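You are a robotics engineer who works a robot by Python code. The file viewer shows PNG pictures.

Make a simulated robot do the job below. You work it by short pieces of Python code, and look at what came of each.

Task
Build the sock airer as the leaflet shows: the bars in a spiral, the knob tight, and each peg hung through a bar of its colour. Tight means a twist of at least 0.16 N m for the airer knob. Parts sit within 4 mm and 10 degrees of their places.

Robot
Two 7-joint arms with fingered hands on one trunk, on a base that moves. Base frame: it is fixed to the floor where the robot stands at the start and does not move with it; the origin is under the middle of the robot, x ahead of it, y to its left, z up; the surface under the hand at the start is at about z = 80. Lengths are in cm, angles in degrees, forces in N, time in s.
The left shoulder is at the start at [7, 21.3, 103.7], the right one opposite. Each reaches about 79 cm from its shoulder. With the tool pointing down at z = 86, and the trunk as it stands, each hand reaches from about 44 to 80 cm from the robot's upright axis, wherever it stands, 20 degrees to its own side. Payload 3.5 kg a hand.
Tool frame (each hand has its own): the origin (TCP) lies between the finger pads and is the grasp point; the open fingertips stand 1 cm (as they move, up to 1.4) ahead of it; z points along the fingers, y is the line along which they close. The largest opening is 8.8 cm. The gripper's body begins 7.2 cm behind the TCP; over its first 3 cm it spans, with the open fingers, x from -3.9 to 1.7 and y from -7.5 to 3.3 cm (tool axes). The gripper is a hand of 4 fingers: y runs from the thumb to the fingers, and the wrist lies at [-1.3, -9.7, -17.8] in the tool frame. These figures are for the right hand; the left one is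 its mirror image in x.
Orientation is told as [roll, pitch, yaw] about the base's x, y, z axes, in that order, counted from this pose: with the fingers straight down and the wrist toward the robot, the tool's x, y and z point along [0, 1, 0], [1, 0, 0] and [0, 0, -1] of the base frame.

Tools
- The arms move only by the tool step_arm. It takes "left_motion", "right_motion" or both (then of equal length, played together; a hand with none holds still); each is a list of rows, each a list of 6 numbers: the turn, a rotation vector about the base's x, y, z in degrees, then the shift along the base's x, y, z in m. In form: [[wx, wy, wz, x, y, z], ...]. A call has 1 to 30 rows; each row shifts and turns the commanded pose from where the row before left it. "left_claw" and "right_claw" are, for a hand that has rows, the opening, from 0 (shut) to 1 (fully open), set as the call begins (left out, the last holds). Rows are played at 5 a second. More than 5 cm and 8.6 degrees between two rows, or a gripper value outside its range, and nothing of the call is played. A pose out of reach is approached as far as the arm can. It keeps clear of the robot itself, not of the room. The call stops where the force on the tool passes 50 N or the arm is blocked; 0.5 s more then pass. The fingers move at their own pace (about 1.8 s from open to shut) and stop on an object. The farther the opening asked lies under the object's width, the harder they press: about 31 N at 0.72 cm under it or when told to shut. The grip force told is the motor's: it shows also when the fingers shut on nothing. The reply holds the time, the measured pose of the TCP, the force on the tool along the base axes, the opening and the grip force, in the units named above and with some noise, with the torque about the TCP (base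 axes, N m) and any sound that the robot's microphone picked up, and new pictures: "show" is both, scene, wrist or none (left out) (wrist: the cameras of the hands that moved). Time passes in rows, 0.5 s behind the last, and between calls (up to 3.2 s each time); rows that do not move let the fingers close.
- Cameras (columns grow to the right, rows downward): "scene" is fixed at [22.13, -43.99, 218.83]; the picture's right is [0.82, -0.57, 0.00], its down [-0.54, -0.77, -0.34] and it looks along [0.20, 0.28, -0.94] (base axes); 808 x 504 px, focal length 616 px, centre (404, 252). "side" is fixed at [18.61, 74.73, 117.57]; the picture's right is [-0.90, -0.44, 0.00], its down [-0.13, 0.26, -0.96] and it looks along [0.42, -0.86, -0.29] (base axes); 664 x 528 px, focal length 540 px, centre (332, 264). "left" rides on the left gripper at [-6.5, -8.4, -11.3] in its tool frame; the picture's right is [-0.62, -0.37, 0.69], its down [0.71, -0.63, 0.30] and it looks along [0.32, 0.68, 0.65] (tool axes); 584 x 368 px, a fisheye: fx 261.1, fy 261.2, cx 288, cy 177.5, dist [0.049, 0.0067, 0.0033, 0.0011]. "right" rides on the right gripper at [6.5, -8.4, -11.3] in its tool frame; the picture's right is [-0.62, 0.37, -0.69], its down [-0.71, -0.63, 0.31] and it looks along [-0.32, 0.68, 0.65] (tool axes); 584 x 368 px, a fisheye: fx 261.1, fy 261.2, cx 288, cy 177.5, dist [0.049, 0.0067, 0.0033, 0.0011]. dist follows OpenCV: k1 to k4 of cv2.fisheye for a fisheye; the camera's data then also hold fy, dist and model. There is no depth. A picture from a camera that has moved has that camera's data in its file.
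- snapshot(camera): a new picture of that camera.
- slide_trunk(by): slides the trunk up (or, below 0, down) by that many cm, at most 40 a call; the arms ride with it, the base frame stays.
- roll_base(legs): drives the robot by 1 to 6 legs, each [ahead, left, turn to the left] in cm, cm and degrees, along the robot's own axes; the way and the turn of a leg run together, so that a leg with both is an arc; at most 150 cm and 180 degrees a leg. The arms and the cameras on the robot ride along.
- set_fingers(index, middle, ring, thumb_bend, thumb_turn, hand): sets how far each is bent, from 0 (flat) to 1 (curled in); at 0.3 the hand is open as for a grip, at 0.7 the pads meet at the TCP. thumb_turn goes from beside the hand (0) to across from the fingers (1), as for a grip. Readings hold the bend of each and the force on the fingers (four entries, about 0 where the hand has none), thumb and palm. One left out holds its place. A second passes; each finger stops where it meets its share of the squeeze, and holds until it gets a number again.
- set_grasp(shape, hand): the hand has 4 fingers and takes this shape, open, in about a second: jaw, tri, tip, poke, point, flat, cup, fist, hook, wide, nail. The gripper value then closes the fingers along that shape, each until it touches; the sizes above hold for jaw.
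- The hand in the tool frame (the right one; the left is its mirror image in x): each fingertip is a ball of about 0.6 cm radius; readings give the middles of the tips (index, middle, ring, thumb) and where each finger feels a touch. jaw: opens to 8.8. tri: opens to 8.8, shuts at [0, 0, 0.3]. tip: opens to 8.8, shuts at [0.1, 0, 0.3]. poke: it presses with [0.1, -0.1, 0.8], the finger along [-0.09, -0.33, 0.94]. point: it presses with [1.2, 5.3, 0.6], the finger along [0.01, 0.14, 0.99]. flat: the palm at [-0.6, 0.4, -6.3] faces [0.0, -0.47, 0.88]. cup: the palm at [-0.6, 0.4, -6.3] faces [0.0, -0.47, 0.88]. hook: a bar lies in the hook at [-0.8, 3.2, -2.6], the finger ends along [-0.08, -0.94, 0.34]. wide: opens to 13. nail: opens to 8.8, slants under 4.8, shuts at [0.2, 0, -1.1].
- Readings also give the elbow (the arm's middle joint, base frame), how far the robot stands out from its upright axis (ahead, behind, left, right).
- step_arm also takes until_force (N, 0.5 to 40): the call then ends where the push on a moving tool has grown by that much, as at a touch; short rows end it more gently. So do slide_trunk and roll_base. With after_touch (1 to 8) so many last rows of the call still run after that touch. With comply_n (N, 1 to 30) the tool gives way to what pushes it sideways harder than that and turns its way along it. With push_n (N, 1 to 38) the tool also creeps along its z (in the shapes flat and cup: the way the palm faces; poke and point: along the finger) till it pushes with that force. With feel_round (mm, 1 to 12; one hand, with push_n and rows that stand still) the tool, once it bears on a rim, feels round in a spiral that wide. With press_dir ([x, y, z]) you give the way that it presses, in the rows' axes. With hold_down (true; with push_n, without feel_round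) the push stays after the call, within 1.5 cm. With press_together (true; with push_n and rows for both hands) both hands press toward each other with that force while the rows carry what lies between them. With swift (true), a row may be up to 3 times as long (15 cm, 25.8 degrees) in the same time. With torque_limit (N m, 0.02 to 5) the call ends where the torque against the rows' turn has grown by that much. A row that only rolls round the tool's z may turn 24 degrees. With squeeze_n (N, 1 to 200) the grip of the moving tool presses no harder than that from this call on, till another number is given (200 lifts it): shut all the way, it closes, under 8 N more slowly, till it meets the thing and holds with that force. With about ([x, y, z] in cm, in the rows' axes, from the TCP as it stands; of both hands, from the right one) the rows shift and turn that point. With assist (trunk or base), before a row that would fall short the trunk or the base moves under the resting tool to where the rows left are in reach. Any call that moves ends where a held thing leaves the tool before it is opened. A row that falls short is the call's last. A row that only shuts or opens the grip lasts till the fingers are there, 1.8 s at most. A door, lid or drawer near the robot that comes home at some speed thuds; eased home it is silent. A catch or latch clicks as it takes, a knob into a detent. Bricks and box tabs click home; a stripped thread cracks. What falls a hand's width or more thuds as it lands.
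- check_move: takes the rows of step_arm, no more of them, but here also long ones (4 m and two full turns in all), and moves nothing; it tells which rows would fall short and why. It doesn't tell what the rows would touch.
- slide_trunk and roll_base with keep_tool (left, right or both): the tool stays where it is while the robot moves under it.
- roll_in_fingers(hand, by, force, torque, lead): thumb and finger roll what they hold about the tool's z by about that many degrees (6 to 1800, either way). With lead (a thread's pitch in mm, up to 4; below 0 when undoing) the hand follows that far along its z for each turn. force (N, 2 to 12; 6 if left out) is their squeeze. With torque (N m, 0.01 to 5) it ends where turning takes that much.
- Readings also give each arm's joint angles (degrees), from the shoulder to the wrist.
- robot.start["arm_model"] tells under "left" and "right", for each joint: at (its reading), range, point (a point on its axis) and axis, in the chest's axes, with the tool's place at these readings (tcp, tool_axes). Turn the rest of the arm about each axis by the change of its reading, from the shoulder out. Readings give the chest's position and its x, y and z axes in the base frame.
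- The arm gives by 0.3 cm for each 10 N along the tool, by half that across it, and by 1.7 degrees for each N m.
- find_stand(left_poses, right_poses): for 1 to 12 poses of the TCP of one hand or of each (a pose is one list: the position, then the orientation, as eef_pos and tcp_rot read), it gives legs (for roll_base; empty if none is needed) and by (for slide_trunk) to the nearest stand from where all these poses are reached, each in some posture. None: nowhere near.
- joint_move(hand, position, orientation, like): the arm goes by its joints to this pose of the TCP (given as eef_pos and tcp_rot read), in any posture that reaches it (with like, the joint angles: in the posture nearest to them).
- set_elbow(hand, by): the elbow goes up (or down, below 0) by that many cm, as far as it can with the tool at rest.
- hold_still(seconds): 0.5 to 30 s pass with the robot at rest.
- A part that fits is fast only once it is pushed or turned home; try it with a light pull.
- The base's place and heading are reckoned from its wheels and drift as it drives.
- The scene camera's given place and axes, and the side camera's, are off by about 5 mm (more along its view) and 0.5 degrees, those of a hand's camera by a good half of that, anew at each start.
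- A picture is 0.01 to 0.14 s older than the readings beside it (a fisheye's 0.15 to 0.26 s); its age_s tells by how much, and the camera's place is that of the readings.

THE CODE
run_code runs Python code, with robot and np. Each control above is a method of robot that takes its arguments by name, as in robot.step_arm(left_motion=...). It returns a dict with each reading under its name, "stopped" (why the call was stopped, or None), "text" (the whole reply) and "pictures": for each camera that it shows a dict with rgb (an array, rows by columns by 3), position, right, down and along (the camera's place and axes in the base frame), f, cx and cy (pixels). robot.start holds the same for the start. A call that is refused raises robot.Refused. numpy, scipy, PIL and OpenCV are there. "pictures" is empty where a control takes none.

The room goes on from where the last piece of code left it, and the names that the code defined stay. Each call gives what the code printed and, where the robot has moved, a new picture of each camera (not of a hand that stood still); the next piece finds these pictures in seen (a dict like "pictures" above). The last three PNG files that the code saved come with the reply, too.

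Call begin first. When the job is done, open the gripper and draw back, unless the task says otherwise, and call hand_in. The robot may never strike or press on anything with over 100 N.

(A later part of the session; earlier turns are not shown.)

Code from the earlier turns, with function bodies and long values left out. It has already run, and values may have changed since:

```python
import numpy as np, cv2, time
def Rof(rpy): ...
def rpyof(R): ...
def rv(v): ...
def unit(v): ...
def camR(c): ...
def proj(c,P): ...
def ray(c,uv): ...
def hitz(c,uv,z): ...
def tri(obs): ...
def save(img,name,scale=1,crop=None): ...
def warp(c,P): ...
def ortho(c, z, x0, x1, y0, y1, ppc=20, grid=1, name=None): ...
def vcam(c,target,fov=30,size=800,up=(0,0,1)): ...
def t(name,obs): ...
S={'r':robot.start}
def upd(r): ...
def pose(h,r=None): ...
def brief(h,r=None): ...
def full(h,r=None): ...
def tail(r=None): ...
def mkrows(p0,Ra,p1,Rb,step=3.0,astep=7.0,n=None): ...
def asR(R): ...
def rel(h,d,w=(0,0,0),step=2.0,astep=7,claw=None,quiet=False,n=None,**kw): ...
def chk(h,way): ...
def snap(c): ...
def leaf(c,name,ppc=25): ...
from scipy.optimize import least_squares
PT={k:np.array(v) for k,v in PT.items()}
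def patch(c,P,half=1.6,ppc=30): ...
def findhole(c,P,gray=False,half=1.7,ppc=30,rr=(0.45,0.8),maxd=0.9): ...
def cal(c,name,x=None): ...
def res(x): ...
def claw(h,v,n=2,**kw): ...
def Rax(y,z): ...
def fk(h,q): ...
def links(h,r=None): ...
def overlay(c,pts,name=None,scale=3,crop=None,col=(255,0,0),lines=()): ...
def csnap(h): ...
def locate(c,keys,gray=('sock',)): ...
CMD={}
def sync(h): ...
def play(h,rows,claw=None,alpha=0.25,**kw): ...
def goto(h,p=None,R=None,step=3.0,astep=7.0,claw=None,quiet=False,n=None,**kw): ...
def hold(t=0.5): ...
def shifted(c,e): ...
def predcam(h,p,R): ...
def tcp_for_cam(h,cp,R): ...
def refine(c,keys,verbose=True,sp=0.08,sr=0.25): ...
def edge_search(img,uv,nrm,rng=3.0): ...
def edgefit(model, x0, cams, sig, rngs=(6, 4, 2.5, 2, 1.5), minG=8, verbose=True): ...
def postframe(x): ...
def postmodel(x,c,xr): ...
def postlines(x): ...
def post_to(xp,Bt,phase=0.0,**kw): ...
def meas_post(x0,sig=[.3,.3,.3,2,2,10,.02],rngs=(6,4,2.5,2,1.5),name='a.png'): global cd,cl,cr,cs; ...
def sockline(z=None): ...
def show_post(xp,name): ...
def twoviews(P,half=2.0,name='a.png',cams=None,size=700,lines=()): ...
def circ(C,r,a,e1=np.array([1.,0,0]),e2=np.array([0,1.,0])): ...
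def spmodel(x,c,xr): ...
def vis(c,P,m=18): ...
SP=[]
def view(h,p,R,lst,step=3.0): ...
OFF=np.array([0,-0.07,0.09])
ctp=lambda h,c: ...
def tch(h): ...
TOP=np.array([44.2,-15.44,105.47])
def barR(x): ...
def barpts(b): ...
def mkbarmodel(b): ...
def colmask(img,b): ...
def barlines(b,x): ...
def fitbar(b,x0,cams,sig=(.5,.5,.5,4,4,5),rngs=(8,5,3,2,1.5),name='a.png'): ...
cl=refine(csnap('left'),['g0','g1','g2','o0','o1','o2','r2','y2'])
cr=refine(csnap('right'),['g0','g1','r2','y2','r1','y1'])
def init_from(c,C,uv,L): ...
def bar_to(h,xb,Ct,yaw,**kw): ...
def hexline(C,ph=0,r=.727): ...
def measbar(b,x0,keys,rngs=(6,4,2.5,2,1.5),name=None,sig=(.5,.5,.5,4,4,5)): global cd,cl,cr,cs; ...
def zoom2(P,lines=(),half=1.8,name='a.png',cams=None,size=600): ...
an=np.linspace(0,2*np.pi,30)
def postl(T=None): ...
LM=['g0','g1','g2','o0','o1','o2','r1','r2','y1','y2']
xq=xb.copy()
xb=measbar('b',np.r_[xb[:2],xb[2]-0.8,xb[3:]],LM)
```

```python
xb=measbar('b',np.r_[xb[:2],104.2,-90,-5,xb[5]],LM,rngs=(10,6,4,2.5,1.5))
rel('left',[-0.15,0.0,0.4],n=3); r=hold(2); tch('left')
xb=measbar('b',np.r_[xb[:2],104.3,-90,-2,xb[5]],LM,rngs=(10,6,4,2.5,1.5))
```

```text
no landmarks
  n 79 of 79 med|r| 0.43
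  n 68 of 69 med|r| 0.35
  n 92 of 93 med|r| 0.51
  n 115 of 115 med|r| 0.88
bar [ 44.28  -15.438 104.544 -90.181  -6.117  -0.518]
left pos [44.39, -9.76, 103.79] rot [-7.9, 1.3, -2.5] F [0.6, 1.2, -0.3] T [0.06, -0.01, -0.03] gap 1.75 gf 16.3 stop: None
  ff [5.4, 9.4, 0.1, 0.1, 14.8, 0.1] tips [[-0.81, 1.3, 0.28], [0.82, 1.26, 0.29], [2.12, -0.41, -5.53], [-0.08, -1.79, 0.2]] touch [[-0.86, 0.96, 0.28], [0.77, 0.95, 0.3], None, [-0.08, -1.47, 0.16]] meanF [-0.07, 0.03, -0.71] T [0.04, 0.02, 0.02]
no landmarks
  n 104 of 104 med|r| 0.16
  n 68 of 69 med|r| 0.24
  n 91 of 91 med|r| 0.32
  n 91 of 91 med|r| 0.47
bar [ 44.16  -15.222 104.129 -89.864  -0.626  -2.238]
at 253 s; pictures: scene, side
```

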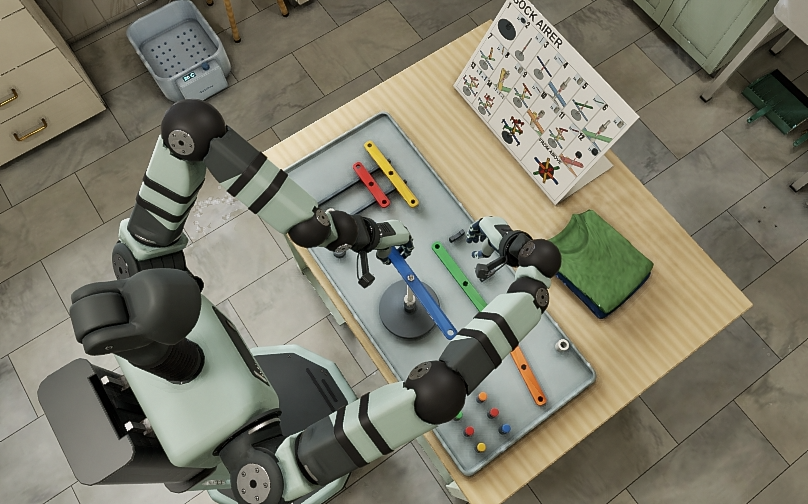

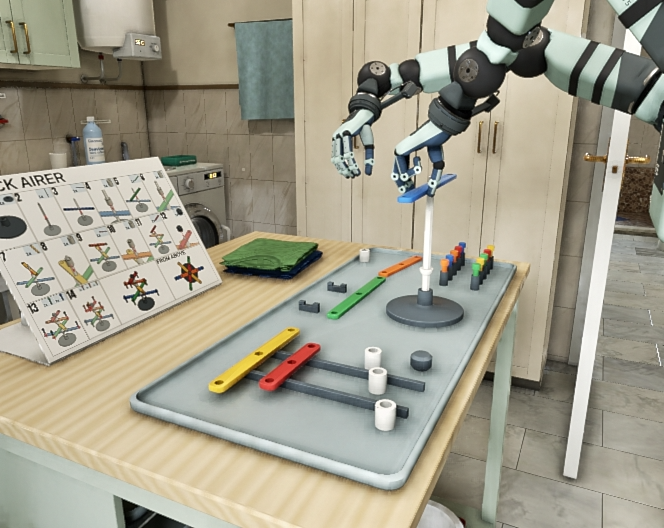

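```python
def slide(h,zend,step=1.0,gain=0.1,fjam=0.35,maxn=25,uf=2.0,row=0.2,bias=(0,0)):
    corr=np.zeros(2); jams=0
    for i in range(maxn):
        z=CMD[h][0][2]
        if z<=zend+0.03: break
        dz=min(step,z-zend); n=int(np.ceil(dz/row))
        rows=[[0,0,0,corr[0]/100,corr[1]/100,-dz/n/100]]+[[0,0,0,0,0,-dz/n/100]]*(n-1)
        r=play(h,rows,alpha=0,until_force=uf); stp=r['stopped']
        r=hold(1.0); F=np.array(r[h+'_mean force']); F[:2]-=bias
        print(i,np.round(CMD[h][0],2),r[h+'_eef_pos'],F,'STOP' if stp else '', 'heard' if 'heard' in r['text'] else '')
        corr=np.clip(np.where(np.abs(F[:2])>0.25,gain*F[:2],0),-.12,.12)
        if stp or F[2]>fjam:
            jams+=1
            if jams>3 or CMD[h][0][2]<zend+0.5: return False
            rel(h,[corr[0],corr[1],0.35],n=2,quiet=True,alpha=0); corr*=0
    return True
slide('left',100.0)
```

```text
0 [ 44.35  -9.67 102.9 ] [44.4, -9.68, 102.83] [ 0.28  0.16 -0.52]  
1 [ 44.38  -9.67 101.9 ] [44.28, -9.8, 101.91] [ 0.69 -0.16 -0.28]  
2 [ 44.45  -9.67 100.9 ] [44.47, -9.75, 100.95] [ 0.46  1.29 -0.07]  
3 [ 44.49  -9.55 100.  ] [44.48, -9.7, 100.09] [-0.11 -0.03 -0.36]
at 263 s; pictures: scene, left, side
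```

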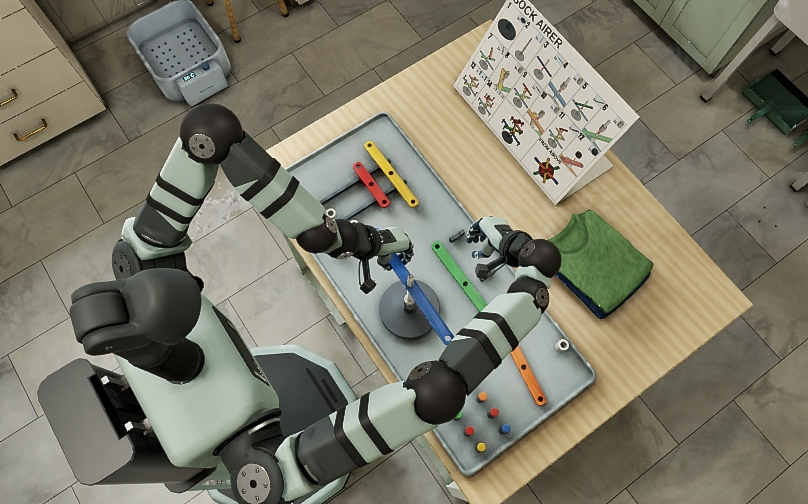

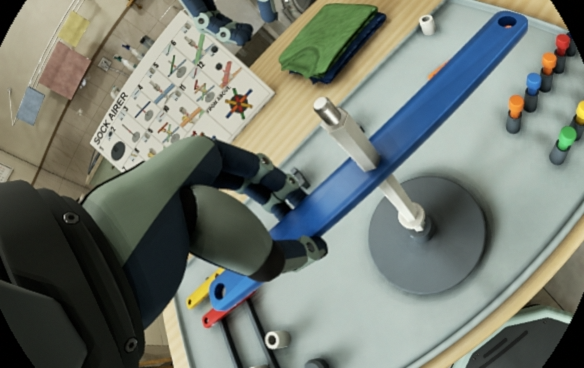

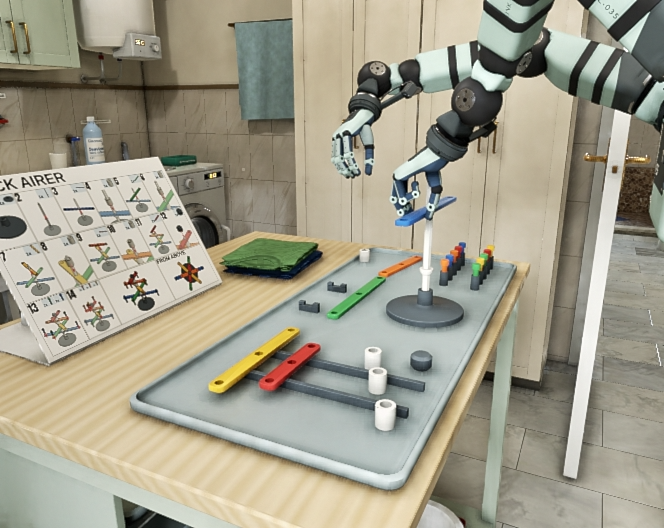

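```python
ok=slide('left',90.4); links('left'); tch('left')
xb=measbar('b',np.r_[44.2,-15.4,90.6,-90,0,-2],LM,rngs=(10,6,4,2.5,1.5),name='a.png')
```

```text
0 [44.49 -9.55 99.  ] [44.47, -9.76, 99.11] [-0.81  0.04 -0.01]  
1 [44.41 -9.55 98.  ] [44.28, -9.69, 97.97] [-0.47  0.33 -0.64]  
2 [44.37 -9.52 97.  ] [44.29, -9.6, 97.13] [-0.39 -0.72 -0.27]  
3 [44.33 -9.59 96.  ] [44.32, -9.67, 95.97] [ 0.36 -0.05 -0.7 ]  
4 [44.31 -9.64 95.17] [44.31, -9.64, 95.19] [ 0.7  -0.44 -0.78] STOP 
5 [44.38 -9.68 94.52] [44.41, -9.82, 94.54] [ 0.26  0.93 -0.09]  
6 [44.41 -9.59 93.52] [44.46, -9.64, 93.45] [-0.34 -0.37 -0.1 ]  
7 [44.37 -9.63 92.52] [44.33, -9.56, 92.52] [-0.26 -0.28 -0.21]  
8 [44.35 -9.66 91.52] [44.31, -9.72, 91.58] [ 0.27  1.43 -0.26]  
9 [44.37 -9.54 90.52] [44.41, -9.68, 90.59] [-0.4  -0.07 -0.26]  
10 [44.33 -9.54 90.4 ] [44.17, -9.66, 90.42] [ 0.29 -0.17 -0.66]  
left q [126.6, 2.4, 44.4, 118.7, 40.0, 21.7, 18.5] elbow [ 30.2   9.5 131.5] j5 [ 33.1  -5.4 115.1] j6 [ 34.9  -5.6 108.1] j7 [ 38.1  -6.3 103.7] tcp [44.1 -9.7 90.5]
  ff [5.8, 9.6, 0.0, 0.0, 15.2, 0.0] tips [[-0.8, 1.41, 0.29], [0.67, 1.27, 0.31], [2.12, -0.41, -5.53], [-0.1, -1.85, 0.2]] touch [[-0.82, 0.97, 0.28], [0.79, 0.92, 0.37], None, [-0.08, -1.38, 0.18]] meanF [0.29, -0.17, -0.66] T [0.01, 0.02, 0.0]
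  n 103 of 103 med|r| 0.2
  n 84 of 90 med|r| 0.17
  n 101 of 102 med|r| 0.27
  n 93 of 93 med|r| 0.54
bar [ 44.174 -15.332  90.395 -89.831   2.651  -1.828]
at 289 s; pictures: scene, left, side, a.png
```

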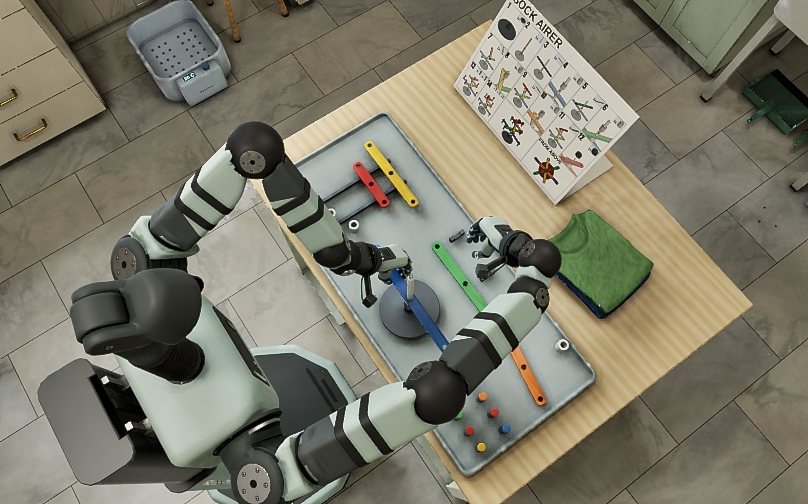

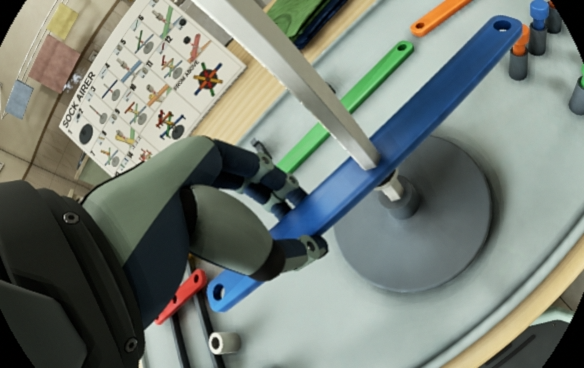

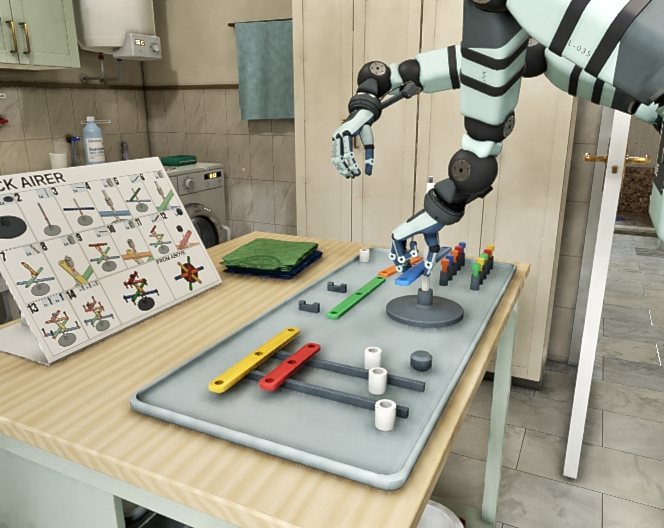

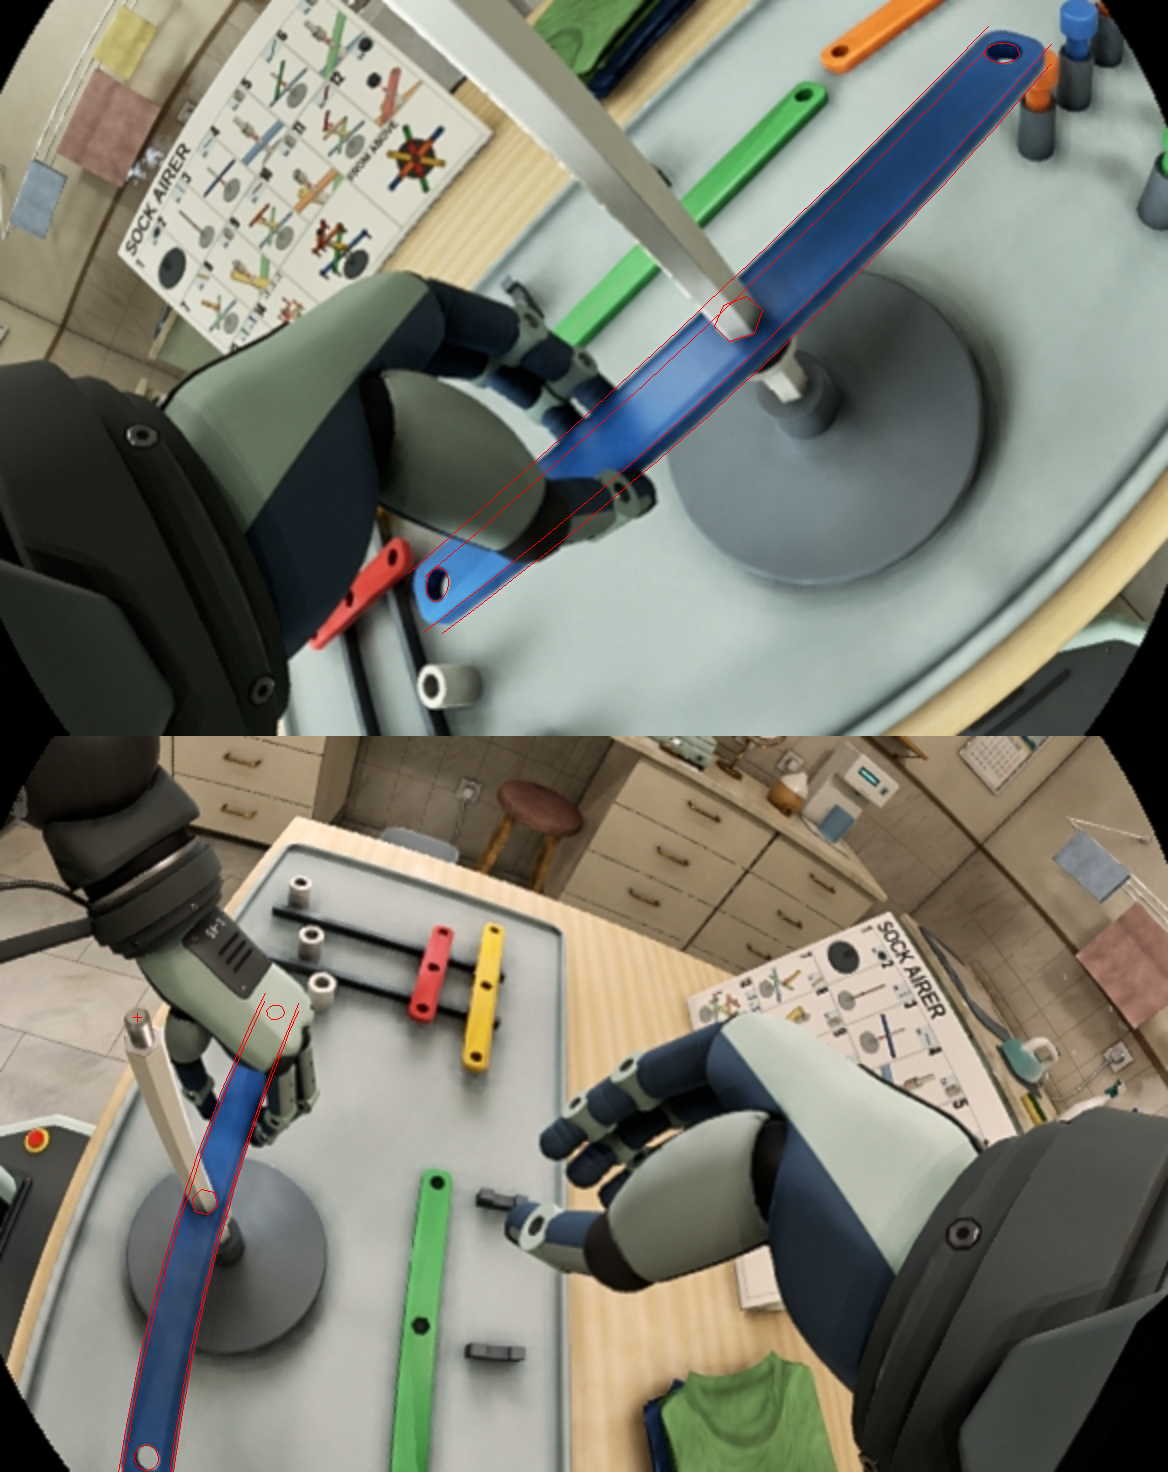

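```python
r=rel('left',[0,0,-0.65],step=0.1,until_force=2.0); tail(); hold(1); tch('left')
claw('left',0.45,n=3); tail()
rel('left',[0,1.0,4],step=1.0,until_force=4); goto('left',[46,0,102],[-5,0,0],step=2); hold(1)
xb=measbar('b',np.r_[44.2,-15.4,90.0,-90,0,0],LM,rngs=(8,6,4,2.5,1.5),name='a.png')
```

```text
left pos [44.28, -9.64, 89.83] rot [-7.9, 1.4, -2.4] F [-0.3, -1.4, -0.4] T [0.01, 0.01, 0.02] gap 1.78 gf 15.6 stop: None
left joints allow a turn about the tool's z of: [210.0, -90.0]
  ff [5.3, 9.5, 0.1, 0.1, 15.3, 0.0] tips [[-0.8, 1.41, 0.29], [0.67, 1.27, 0.31], [2.12, -0.41, -5.53], [-0.1, -1.85, 0.2]] touch [[-0.8, 0.99, 0.25], [0.73, 0.86, 0.35], None, [-0.16, -1.36, 0.21]] meanF [-0.07, -0.45, -0.15] T [-0.01, -0.04, 0.03]
left joints allow a turn about the tool's z of: [210.0, -90.0]
left pos [44.22, -8.55, 93.79] rot [-8.0, 1.4, -2.4] F [0.7, -0.8, -0.2] T [0.0, 0.0, 0.03] gap 3.96 gf 0.1 stop: None
left pos [45.97, -0.15, 101.95] rot [-4.7, 0.0, -0.2] F [0.1, 0.8, -0.8] T [0.0, 0.0, 0.02] gap 3.96 gf 0.2 stop: None
  n 104 of 112 med|r| 0.24
  n 109 of 117 med|r| 0.19
  n 121 of 122 med|r| 0.21
  n 119 of 119 med|r| 0.25
bar [ 44.168 -15.295  89.967 -90.184  -0.081  -0.646]
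at 299 s; pictures: scene, left, side, a.png
```

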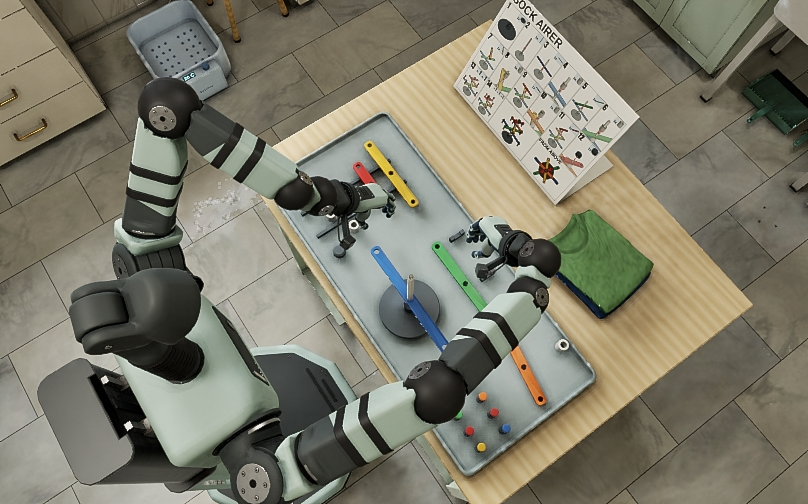

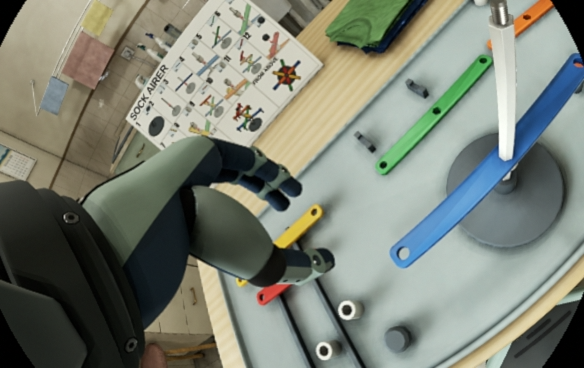

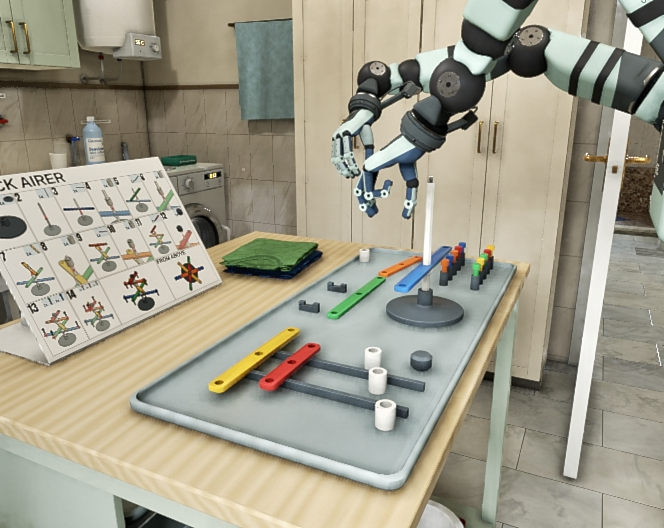

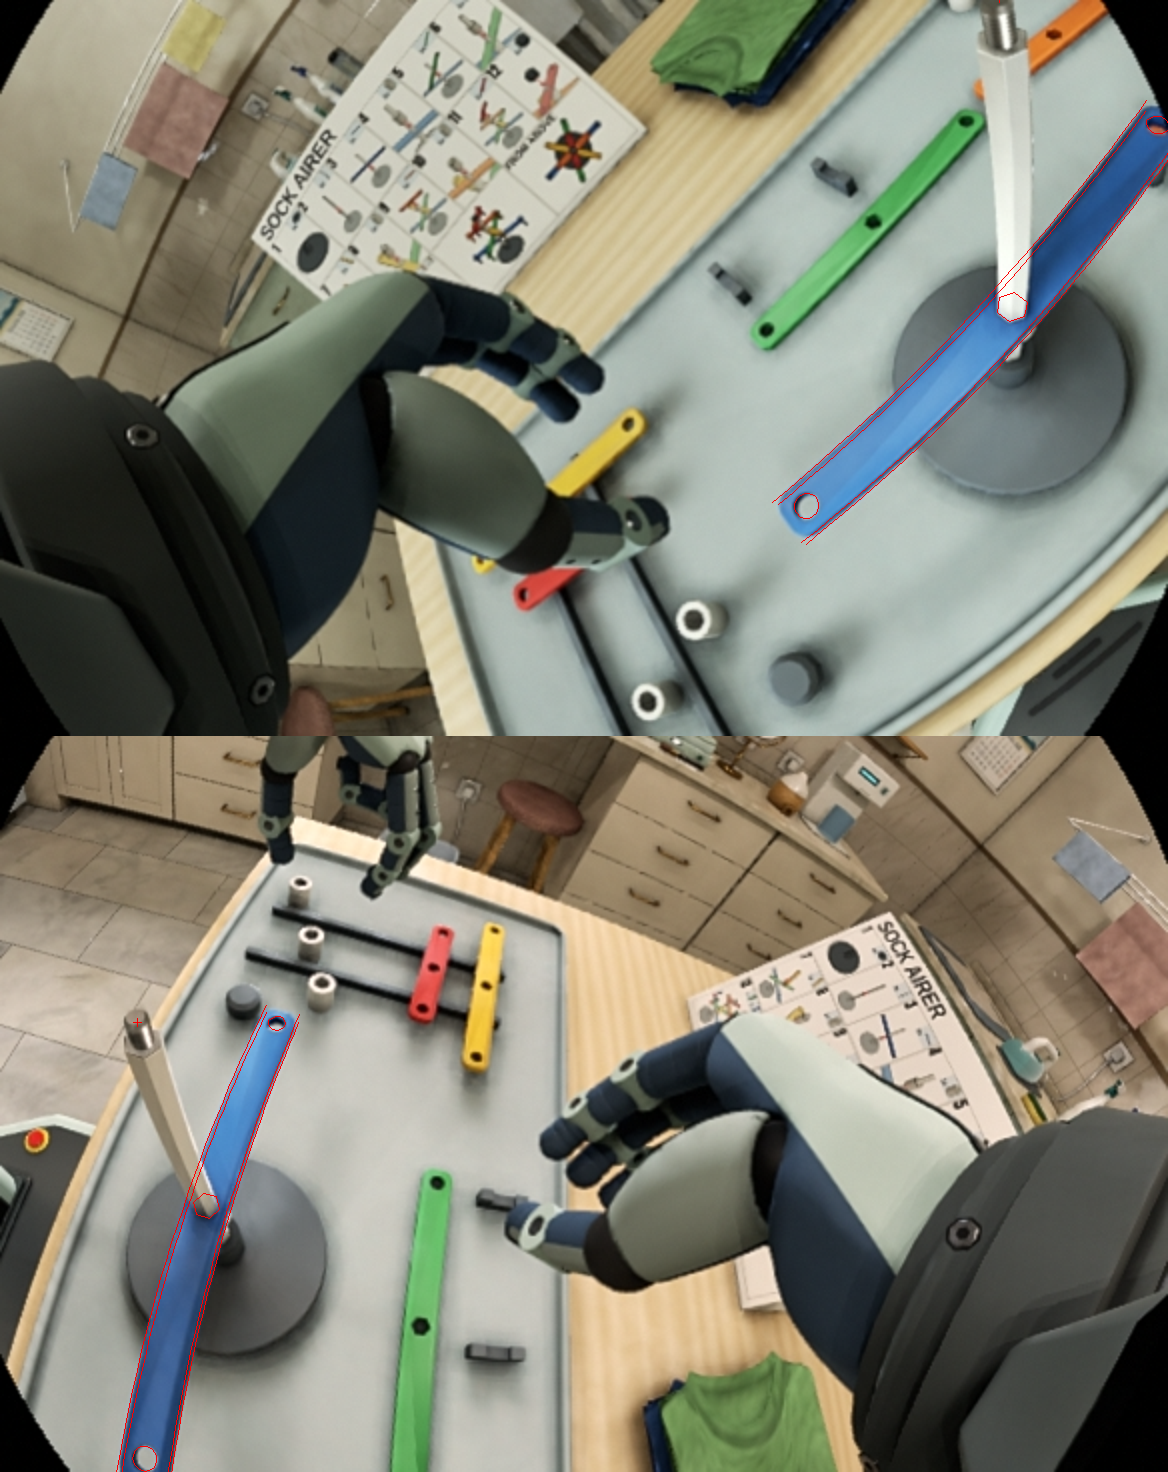

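```python
PT['B0']=xb[:3]-13*barR(xb)[:,0]; PT['B2']=xb[:3]+13*barR(xb)[:,0]; XB={'b':xb.copy()}
goto('left',[47,12,98],[-20,0,0]); upd(robot.set_grasp(shape='tip',hand='left'))
Rs=Rof([-45,0,0]); PC=np.array([-0.03,-0.06,0.28])
Pg=np.array([SP[0][0],SP[0][1],82.35])-OFF-Rs@PC
chk('left',[(Pg+[0,0,6],Rs),(Pg,Rs),(Pg+[0,0,26],Rs),([44.2,-15.2,108],Rs),([44.2,-15.2,92],Rs)])
goto('left',Pg+[0,2,4],Rs,claw=0.46); hold(1); full('left'); links('left')
c=csnap('left'); p,R=pose('left')
overlay(c,[p+R@np.array(t) for t in S['r']['left_fingertips']],'a.png',2.5,(150,80,584,368),lines=[circ([x[0],x[1],z],r,an) for x in SP[:3] for z,r in ((x[2],x[4]),(x[2],x[5]),(x[3],x[4]))]);
```

```text
left pos [47.05, 12.01, 97.82] rot [-20.0, -0.2, 0.2] F [0.6, -0.8, 0.9] T [0.01, 0.01, -0.04] gap 3.96 gf 0.0 stop: None
11 rows: every row is in reach
left fingertips at the last pose, as now bent (base frame): [[49.2, -15.5, 92.0], [44.0, -12.2, 94.3], [43.7, -10.6, 93.9], [39.3, -15.4, 92.1]]
left pos [44.68, 10.75, 86.57] rot [-45.1, 0.0, 0.1] F [0.2, -1.1, -0.4] T [-0.03, 0.0, -0.01] gap 3.91 gf 0.2 stop: None
left pos [44.66, 10.8, 86.57] rot [-45.1, 0.0, 0.1] F [0.6, -0.3, 0.4] T [-0.01, 0.01, 0.01] gap 3.91 gf 0.0 stop: None
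   bend [0.51, 0.93, 0.95, 0.53, 1.0] ff [0.1, 0.0, 0.1, 0.1, 0.1, 0.0] tips [[0.0, 2.61, 0.29], [0.69, -0.28, -3.91], [2.08, -0.59, -4.57], [0.03, -2.63, 0.25]] q [114.2, 67.7, 22.8, 113.8, -10.2, -0.2, -41.0] elbow [17.31, 37.26, 118.25]
left q [114.2, 67.7, 22.8, 113.8, -10.2, -0.2, -41.0] elbow [ 17.5  37.4 118.1] j5 [ 30.4  28.4 102.2] j6 [34.8 24.4 98.2] j7 [38.1 21.3 95.1] tcp [44.5 10.9 86.5]
at 304 s; pictures: scene, left, side, a.png
```

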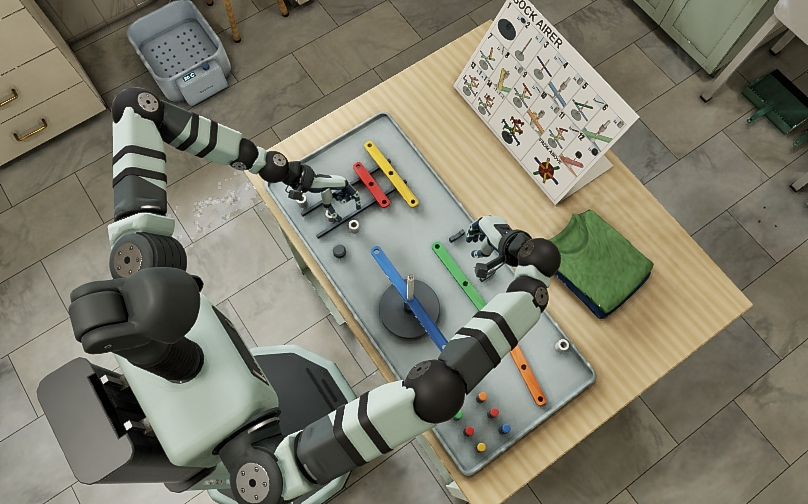

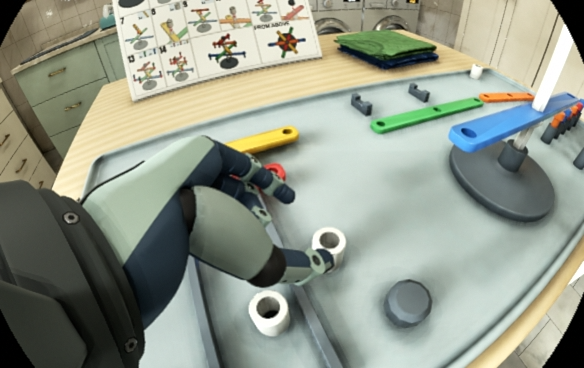

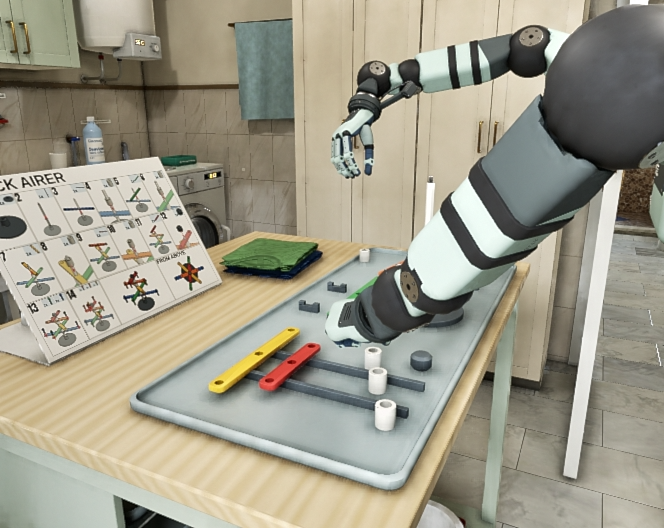

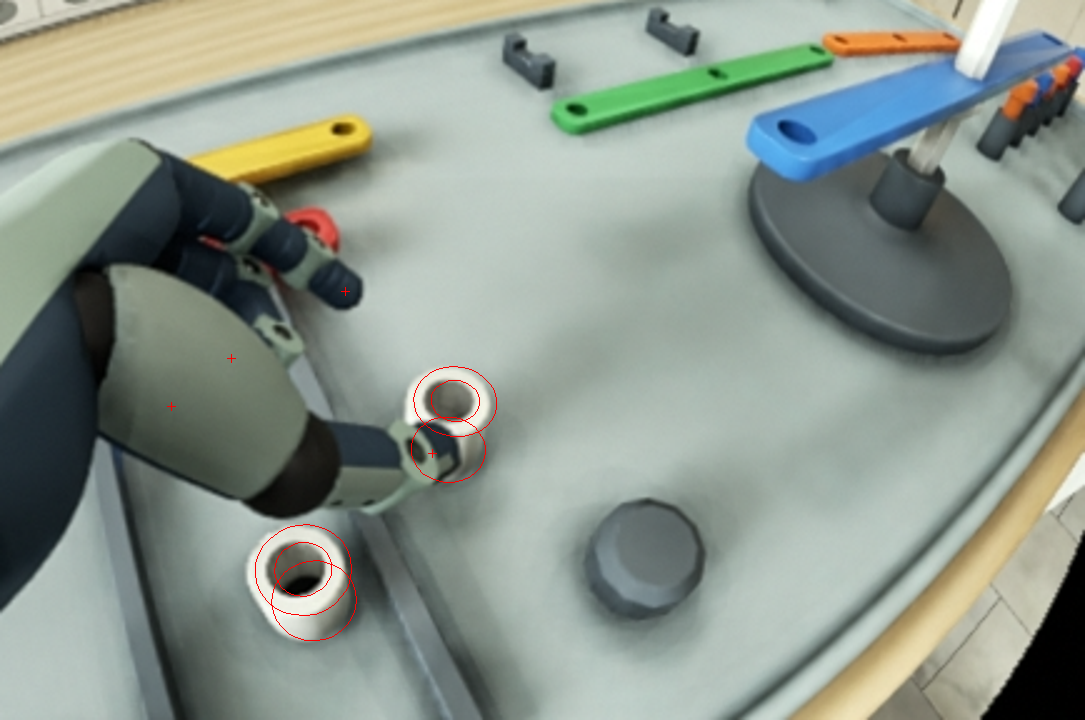

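```python
Pg=Pg+[0,0.04,0]
goto('left',Pg+[0,0,2.5],Rs,step=1,quiet=True); goto('left',Pg,Rs,step=0.5,until_force=2.5); hold(.6); tch('left')
c0=csnap('left')
claw('left',0.0,n=3,squeeze_n=10); hold(1); brief('left'); tch('left')
c1=csnap('left')
rel('left',[0,0,4],step=0.8); hold(1); tch('left')
c2=csnap('left')
save(np.hstack([c['rgb'][130:300,220:380] for c in (c0,c1,c2)]),'a.png',3.5)
```

```text
left pos [44.8, 8.84, 82.52] rot [-45.1, 0.0, 0.1] F [0.5, 0.1, -0.4] T [-0.04, -0.06, 0.0] gap 3.96 gf 0.1 stop: None
  ff [0.0, 0.0, 0.0, 0.0, 0.1, 0.0] tips [[0.0, 2.61, 0.29], [0.69, -0.28, -3.91], [2.08, -0.59, -4.57], [0.03, -2.63, 0.25]] touch None meanF [0.03, -0.03, 0.05] T [-0.03, -0.03, -0.01]
left pos [44.79, 8.85, 82.54] rot [-45.1, 0.0, 0.1] F [0.0, 0.2, -0.5] T [0.01, 0.0, -0.05] gap 1.93 gf 10.3 stop: None
  ff [8.6, 0.1, 0.0, 0.0, 8.6, 0.0] tips [[-0.15, 1.48, 0.31], [0.7, -0.21, -4.94], [2.18, -0.41, -5.46], [0.08, -1.51, 0.2]] touch [[-0.1, 1.17, 0.29], None, None, [0.14, -1.08, 0.11]] meanF [0.05, 0.05, -0.15] T [0.01, 0.0, -0.05]
left pos [44.74, 8.88, 86.44] rot [-45.1, 0.0, 0.1] F [-0.1, -0.4, -0.5] T [-0.01, 0.01, 0.01] gap 1.93 gf 10.0 stop: None
  ff [8.6, 0.0, 0.1, 0.0, 8.6, 0.0] tips [[-0.15, 1.48, 0.31], [0.7, -0.21, -4.94], [2.06, -0.29, -5.47], [-0.1, -1.48, 0.18]] touch [[-0.04, 1.24, 0.25], None, None, [-0.05, -1.12, 0.22]] meanF [-0.01, -0.13, -0.33] T [-0.01, 0.01, -0.01]
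at 313 s; pictures: scene, left, side, a.png
```

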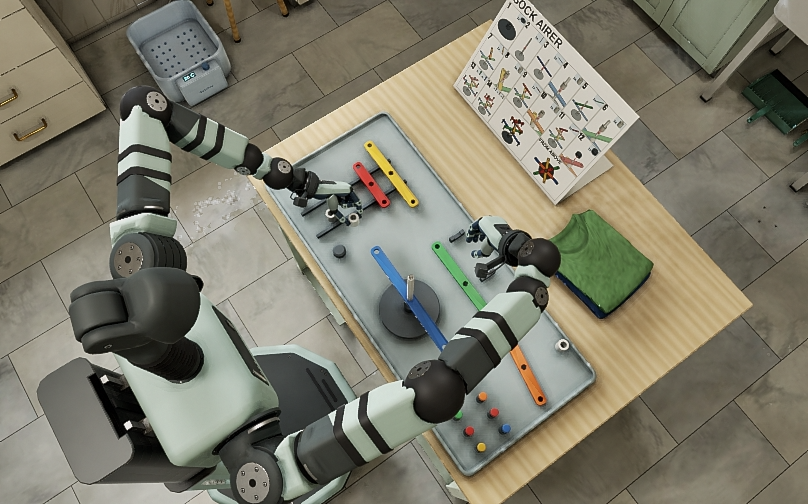

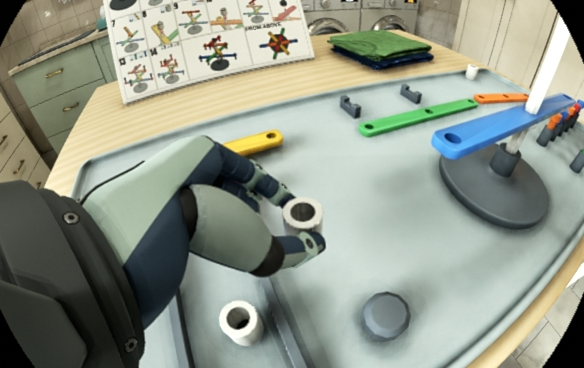

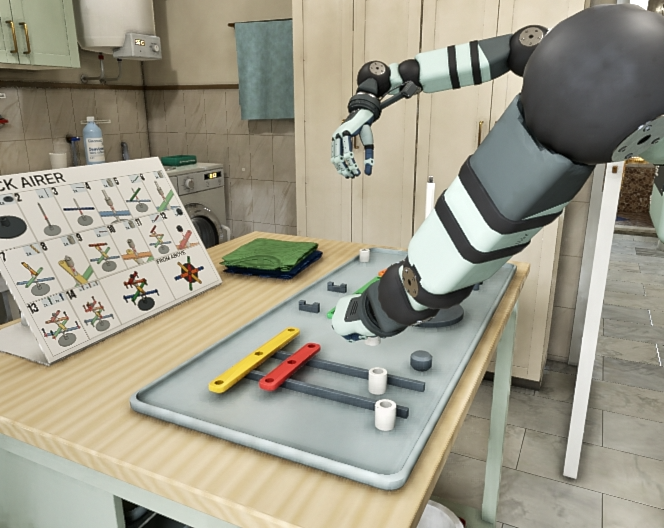

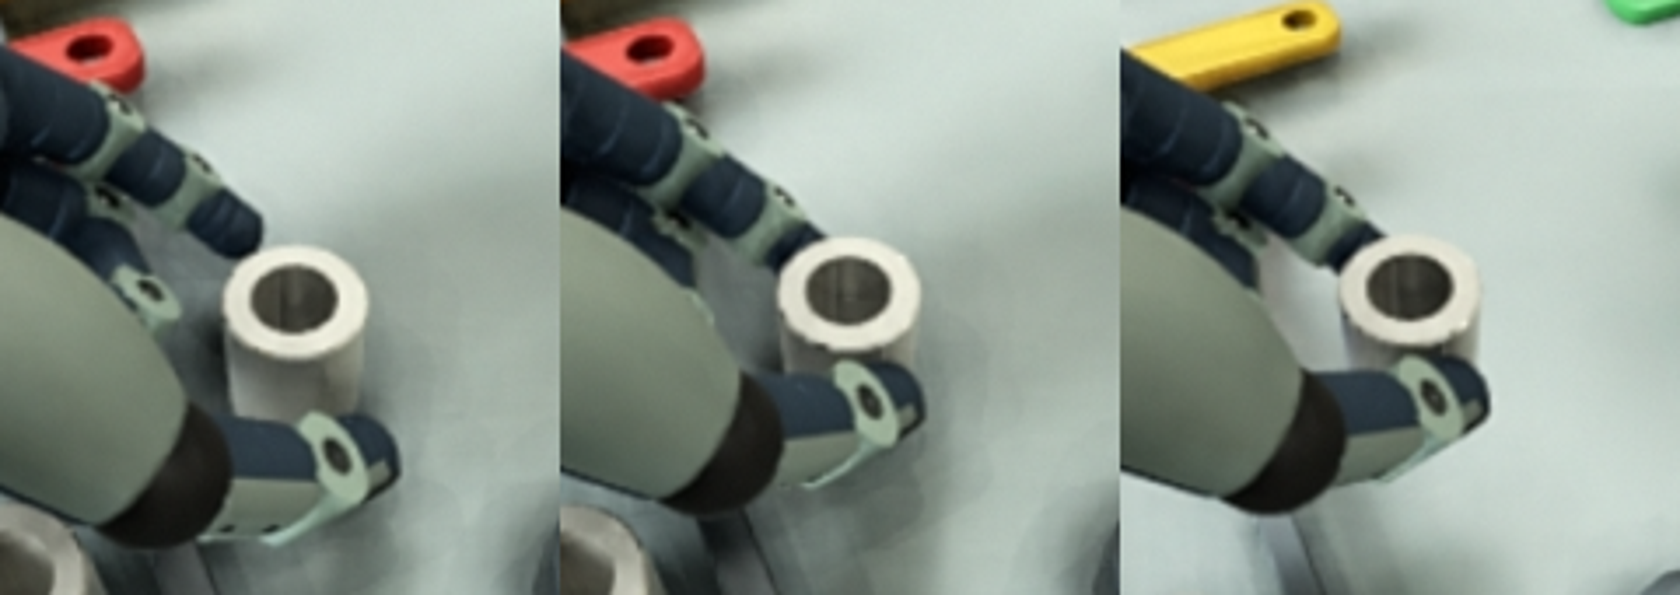

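```python
goto('left',[44.7,8.8,109.5],Rs,step=2.5,quiet=True); goto('left',TOP+[0,0,2.8]-Rs@PC+[0,0,0.5],Rs,step=2); links('left')
for cp,R in [([54,-25,112],[28,-18,62]),([55,-24,112],[25,-15,70])]:
    p=tcp_for_cam('right',cp,R); print(cp,R,p,proj(predcam('right',p,R),np.array([TOP+[0,0,4],TOP,PT['sock']])).round(0).tolist())
    chk('right',[(p,R)])
```

```text
left pos [44.3, -15.47, 108.96] rot [-45.0, 0.0, 0.0] F [-0.7, 0.3, -0.3] T [0.0, -0.01, -0.01] gap 1.92 gf 9.9 stop: None
left q [138.7, 26.4, 55.2, 125.4, 24.3, 16.7, 23.9] elbow [ 24.6  21.2 135.1] j5 [ 31.6   2.  126. ] j6 [ 34.3  -2.1 120.7] j7 [ 37.6  -5.2 117.6] tcp [ 44.  -15.6 109.1]
[54, -25, 112] [28, -18, 62] [ 60.024 -14.595 102.205] [[-22.0, 17.0], [-16.0, 111.0], [53.0, 315.0]]
1 rows: every row is in reach
right fingertips at the last pose, as now bent (base frame): [[60.1, -13.2, 102.6], [61.3, -13.6, 102.0], [62.6, -14.2, 101.6], [59.2, -15.9, 101.5]]
[55, -24, 112] [25, -15, 70] [ 59.973 -13.598 101.628] [[-11.0, -7.0], [-7.0, 86.0], [54.0, 290.0]]
1 rows: every row is in reach
right fingertips at the last pose, as now bent (base frame): [[59.9, -12.2, 101.9], [61.1, -12.5, 101.4], [62.4, -12.9, 101.1], [59.3, -15.1, 101.0]]
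at 318 s; pictures: scene, left, side
```

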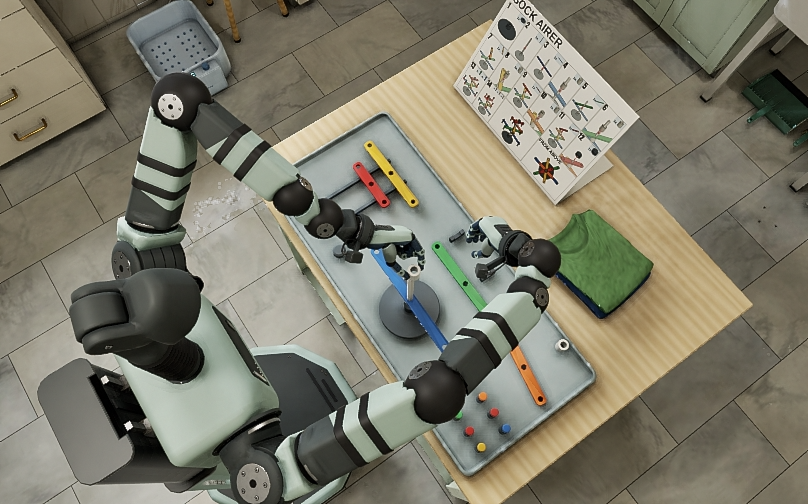

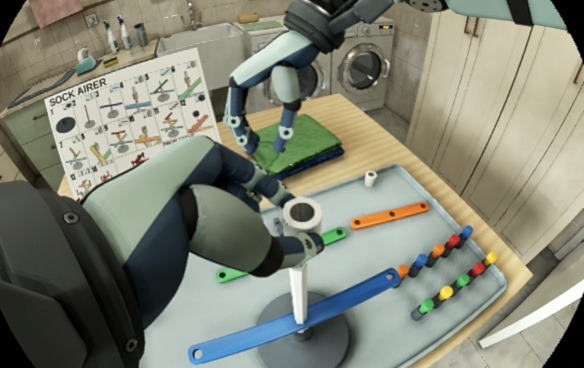

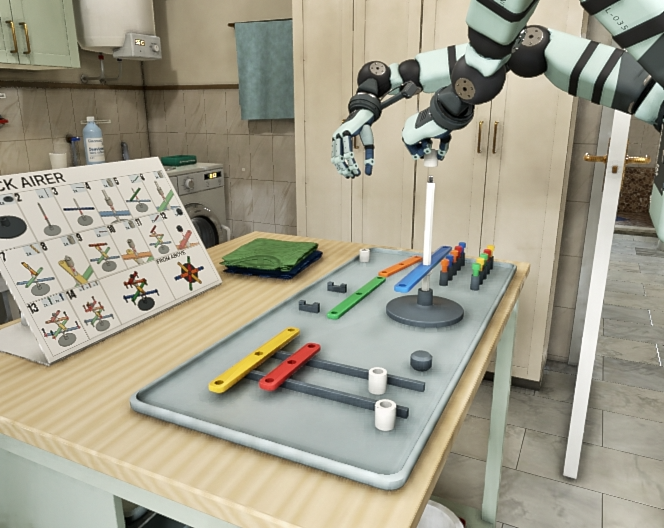

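```python
def obs_pose(h,cp,target,uv,Rref):
    def res(w):
        R=rv(w)@asR(Rref); c=predcam(h,tcp_for_cam(h,cp,R),R)
        return np.r_[(proj(c,target)-uv),w*0.05]
    s=least_squares(res,np.zeros(3)); R=rv(s.x)@asR(Rref); p=tcp_for_cam(h,cp,R)
    print('pose',p,rpyof(R),'wrist',p+R@[1.3 if h=='left' else -1.3,-9.7,-17.8]); return p,R
cand=[obs_pose('right',cp,TOP+[0,0,1],uv,[20,-10,40]) for cp,uv in (([46,-28,113],(110,150)),([48,-27,114],(90,130)))]
for p,R in cand: chk('right',[(p,R)])
```

```text
pose [ 53.135 -18.45  103.081] [ 38.212 -16.81   44.151] wrist [ 52.118 -36.206 112.894]
pose [ 54.217 -18.822 102.382] [32.809 -8.594 49.077] wrist [ 54.652 -34.712 115.029]
2 rows: every row is in reach
right fingertips at the last pose, as now bent (base frame): [[53.7, -17.2, 103.6], [54.6, -17.8, 102.7], [55.6, -18.6, 102.1], [52.0, -19.5, 102.5]]
1 rows: every row is in reach
right fingertips at the last pose, as now bent (base frame): [[54.7, -17.5, 102.6], [55.6, -18.2, 101.9], [56.7, -19.0, 101.4], [53.1, -20.0, 102.0]]
at 318 s; pictures: scene, side
```

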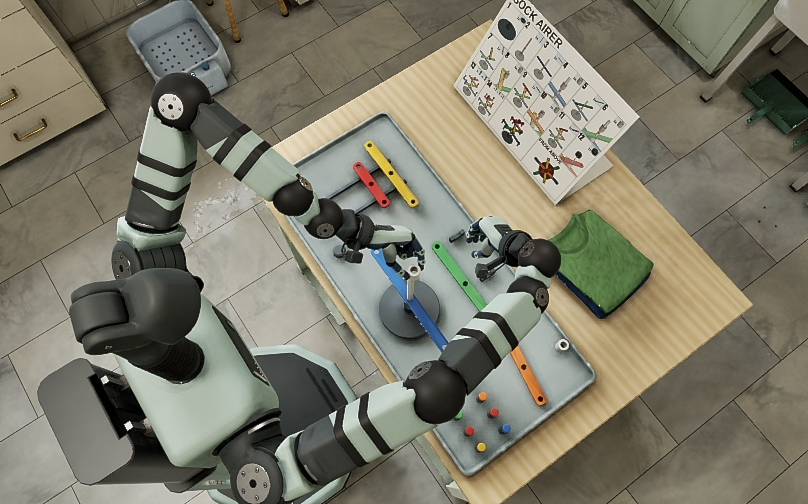

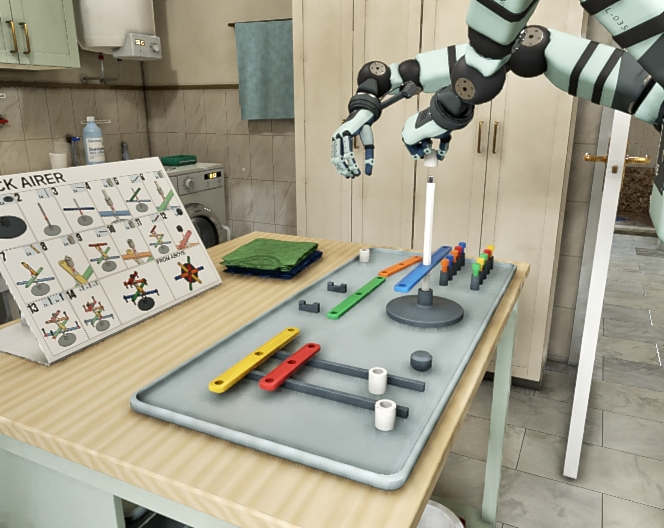

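```python
OBSR2=(cand[0][0]+[0.8,-0.5,0],cand[0][1])
goto('right',*OBSR2,step=2,astep=5); links('right')
rel('left',[0,0,-0.9],step=0.3,until_force=2); hold(1)
def cylframe(x):
    a=unit([np.tan(np.radians(x[3])),np.tan(np.radians(x[4])),1]); e1=unit(np.array([1.,0,0])-a*a[0]); return np.array(x[:3]),a,e1,np.cross(a,e1)
def spcyl(x,c,xr):
    C,a,e1,e2=cylframe(x); Cr,ar,f1,f2=cylframe(xr); v=np.array(c['position'])-Cr; az=np.arctan2(v@f2,v@f1); dh=np.hypot(v@f1,v@f2); al=np.arccos(min(1.2/dh,1))
    P=[];Q=[]
    def add(C,r,t): P.append(circ(C,r,t,e1,e2)); Q.append(circ(C,r,t+.05,e1,e2))
    add(C,.715,np.linspace(0,2*np.pi,20,endpoint=False)); add(C,1.19,az+np.pi+np.linspace(-1.4,1.4,14))
    if c.get('sides',1):
        add(C-2.8*a,1.19,az+np.linspace(-1.2,1.2,14))
        for s in (-1,1):
            p=circ(C,1.19,np.array([az+s*al]),e1,e2)-np.linspace(.2,2.6,9)[:,None]*a; P.append(p); Q.append(p+.1*a)
    return np.vstack(P),np.vstack(Q)
def splines(x):
    C,a,e1,e2=cylframe(x); return [circ(C,.72,an,e1,e2),circ(C,1.2,an,e1,e2),circ(C-2.8*a,1.2,an,e1,e2)]
def meassp(x0,holder,rngs=(6,4,2.5,2,1.5),sig=(.3,.3,.3,4,4)):
    global cl,cr
    cl=refine(csnap('left'),LM,False); cr=refine(csnap('right'),LM,False)
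    (cl if holder=='left' else cr)['sides']=0
    x,T=edgefit(spcyl,x0,[cl,cr],sig,rngs); print('spacer',x,'bottom',x[:3]-2.8*cylframe(x)[1]); return x
LM=['g0','g1','g2','o0','o1','o2','r1','r2','y1','y2','B0','B2']
p,R=CMD['left']; xs=meassp(np.r_[p+OFF+R@PC+[0,0,1.0],0,0],'left')
vs=zoom2(TOP+[0,0,1.3],splines(xs)+postl(),half=3.2)
```

```text
right pos [53.99, -19.13, 102.97] rot [38.1, -16.9, 44.3] F [-1.4, -0.4, 0.5] T [0.03, 0.0, 0.0] gap 1.75 gf 0.0 stop: None
right q [118.2, 33.0, 29.8, 81.7, -29.9, -37.4, -31.2] elbow [ 28.8 -47.3 125.4] j5 [ 47.3 -41.6 114.1] j6 [ 52.6 -36.9 112.9] j7 [ 53.7 -32.1 110.6] tcp [ 53.6 -19.2 103.1]
left pos [44.27, -15.25, 108.1] rot [-45.0, 0.0, 0.0] F [-0.7, 0.9, 0.4] T [0.0, -0.01, 0.01] gap 1.93 gf 10.1 stop: None
  n 34 of 34 med|r| 0.41
  n 65 of 66 med|r| 0.4
spacer [ 44.396 -15.633 109.069   2.984   1.527] bottom [ 44.25  -15.707 106.273]
right [-0.38 -0.92  0.  ] down [-0.77  0.32 -0.55] px/cm 94
right [ 0.99  0.16 -0.  ] down [ 0.07 -0.42 -0.9 ] px/cm 94
at 323 s; pictures: scene, right, left, side, a.png
```

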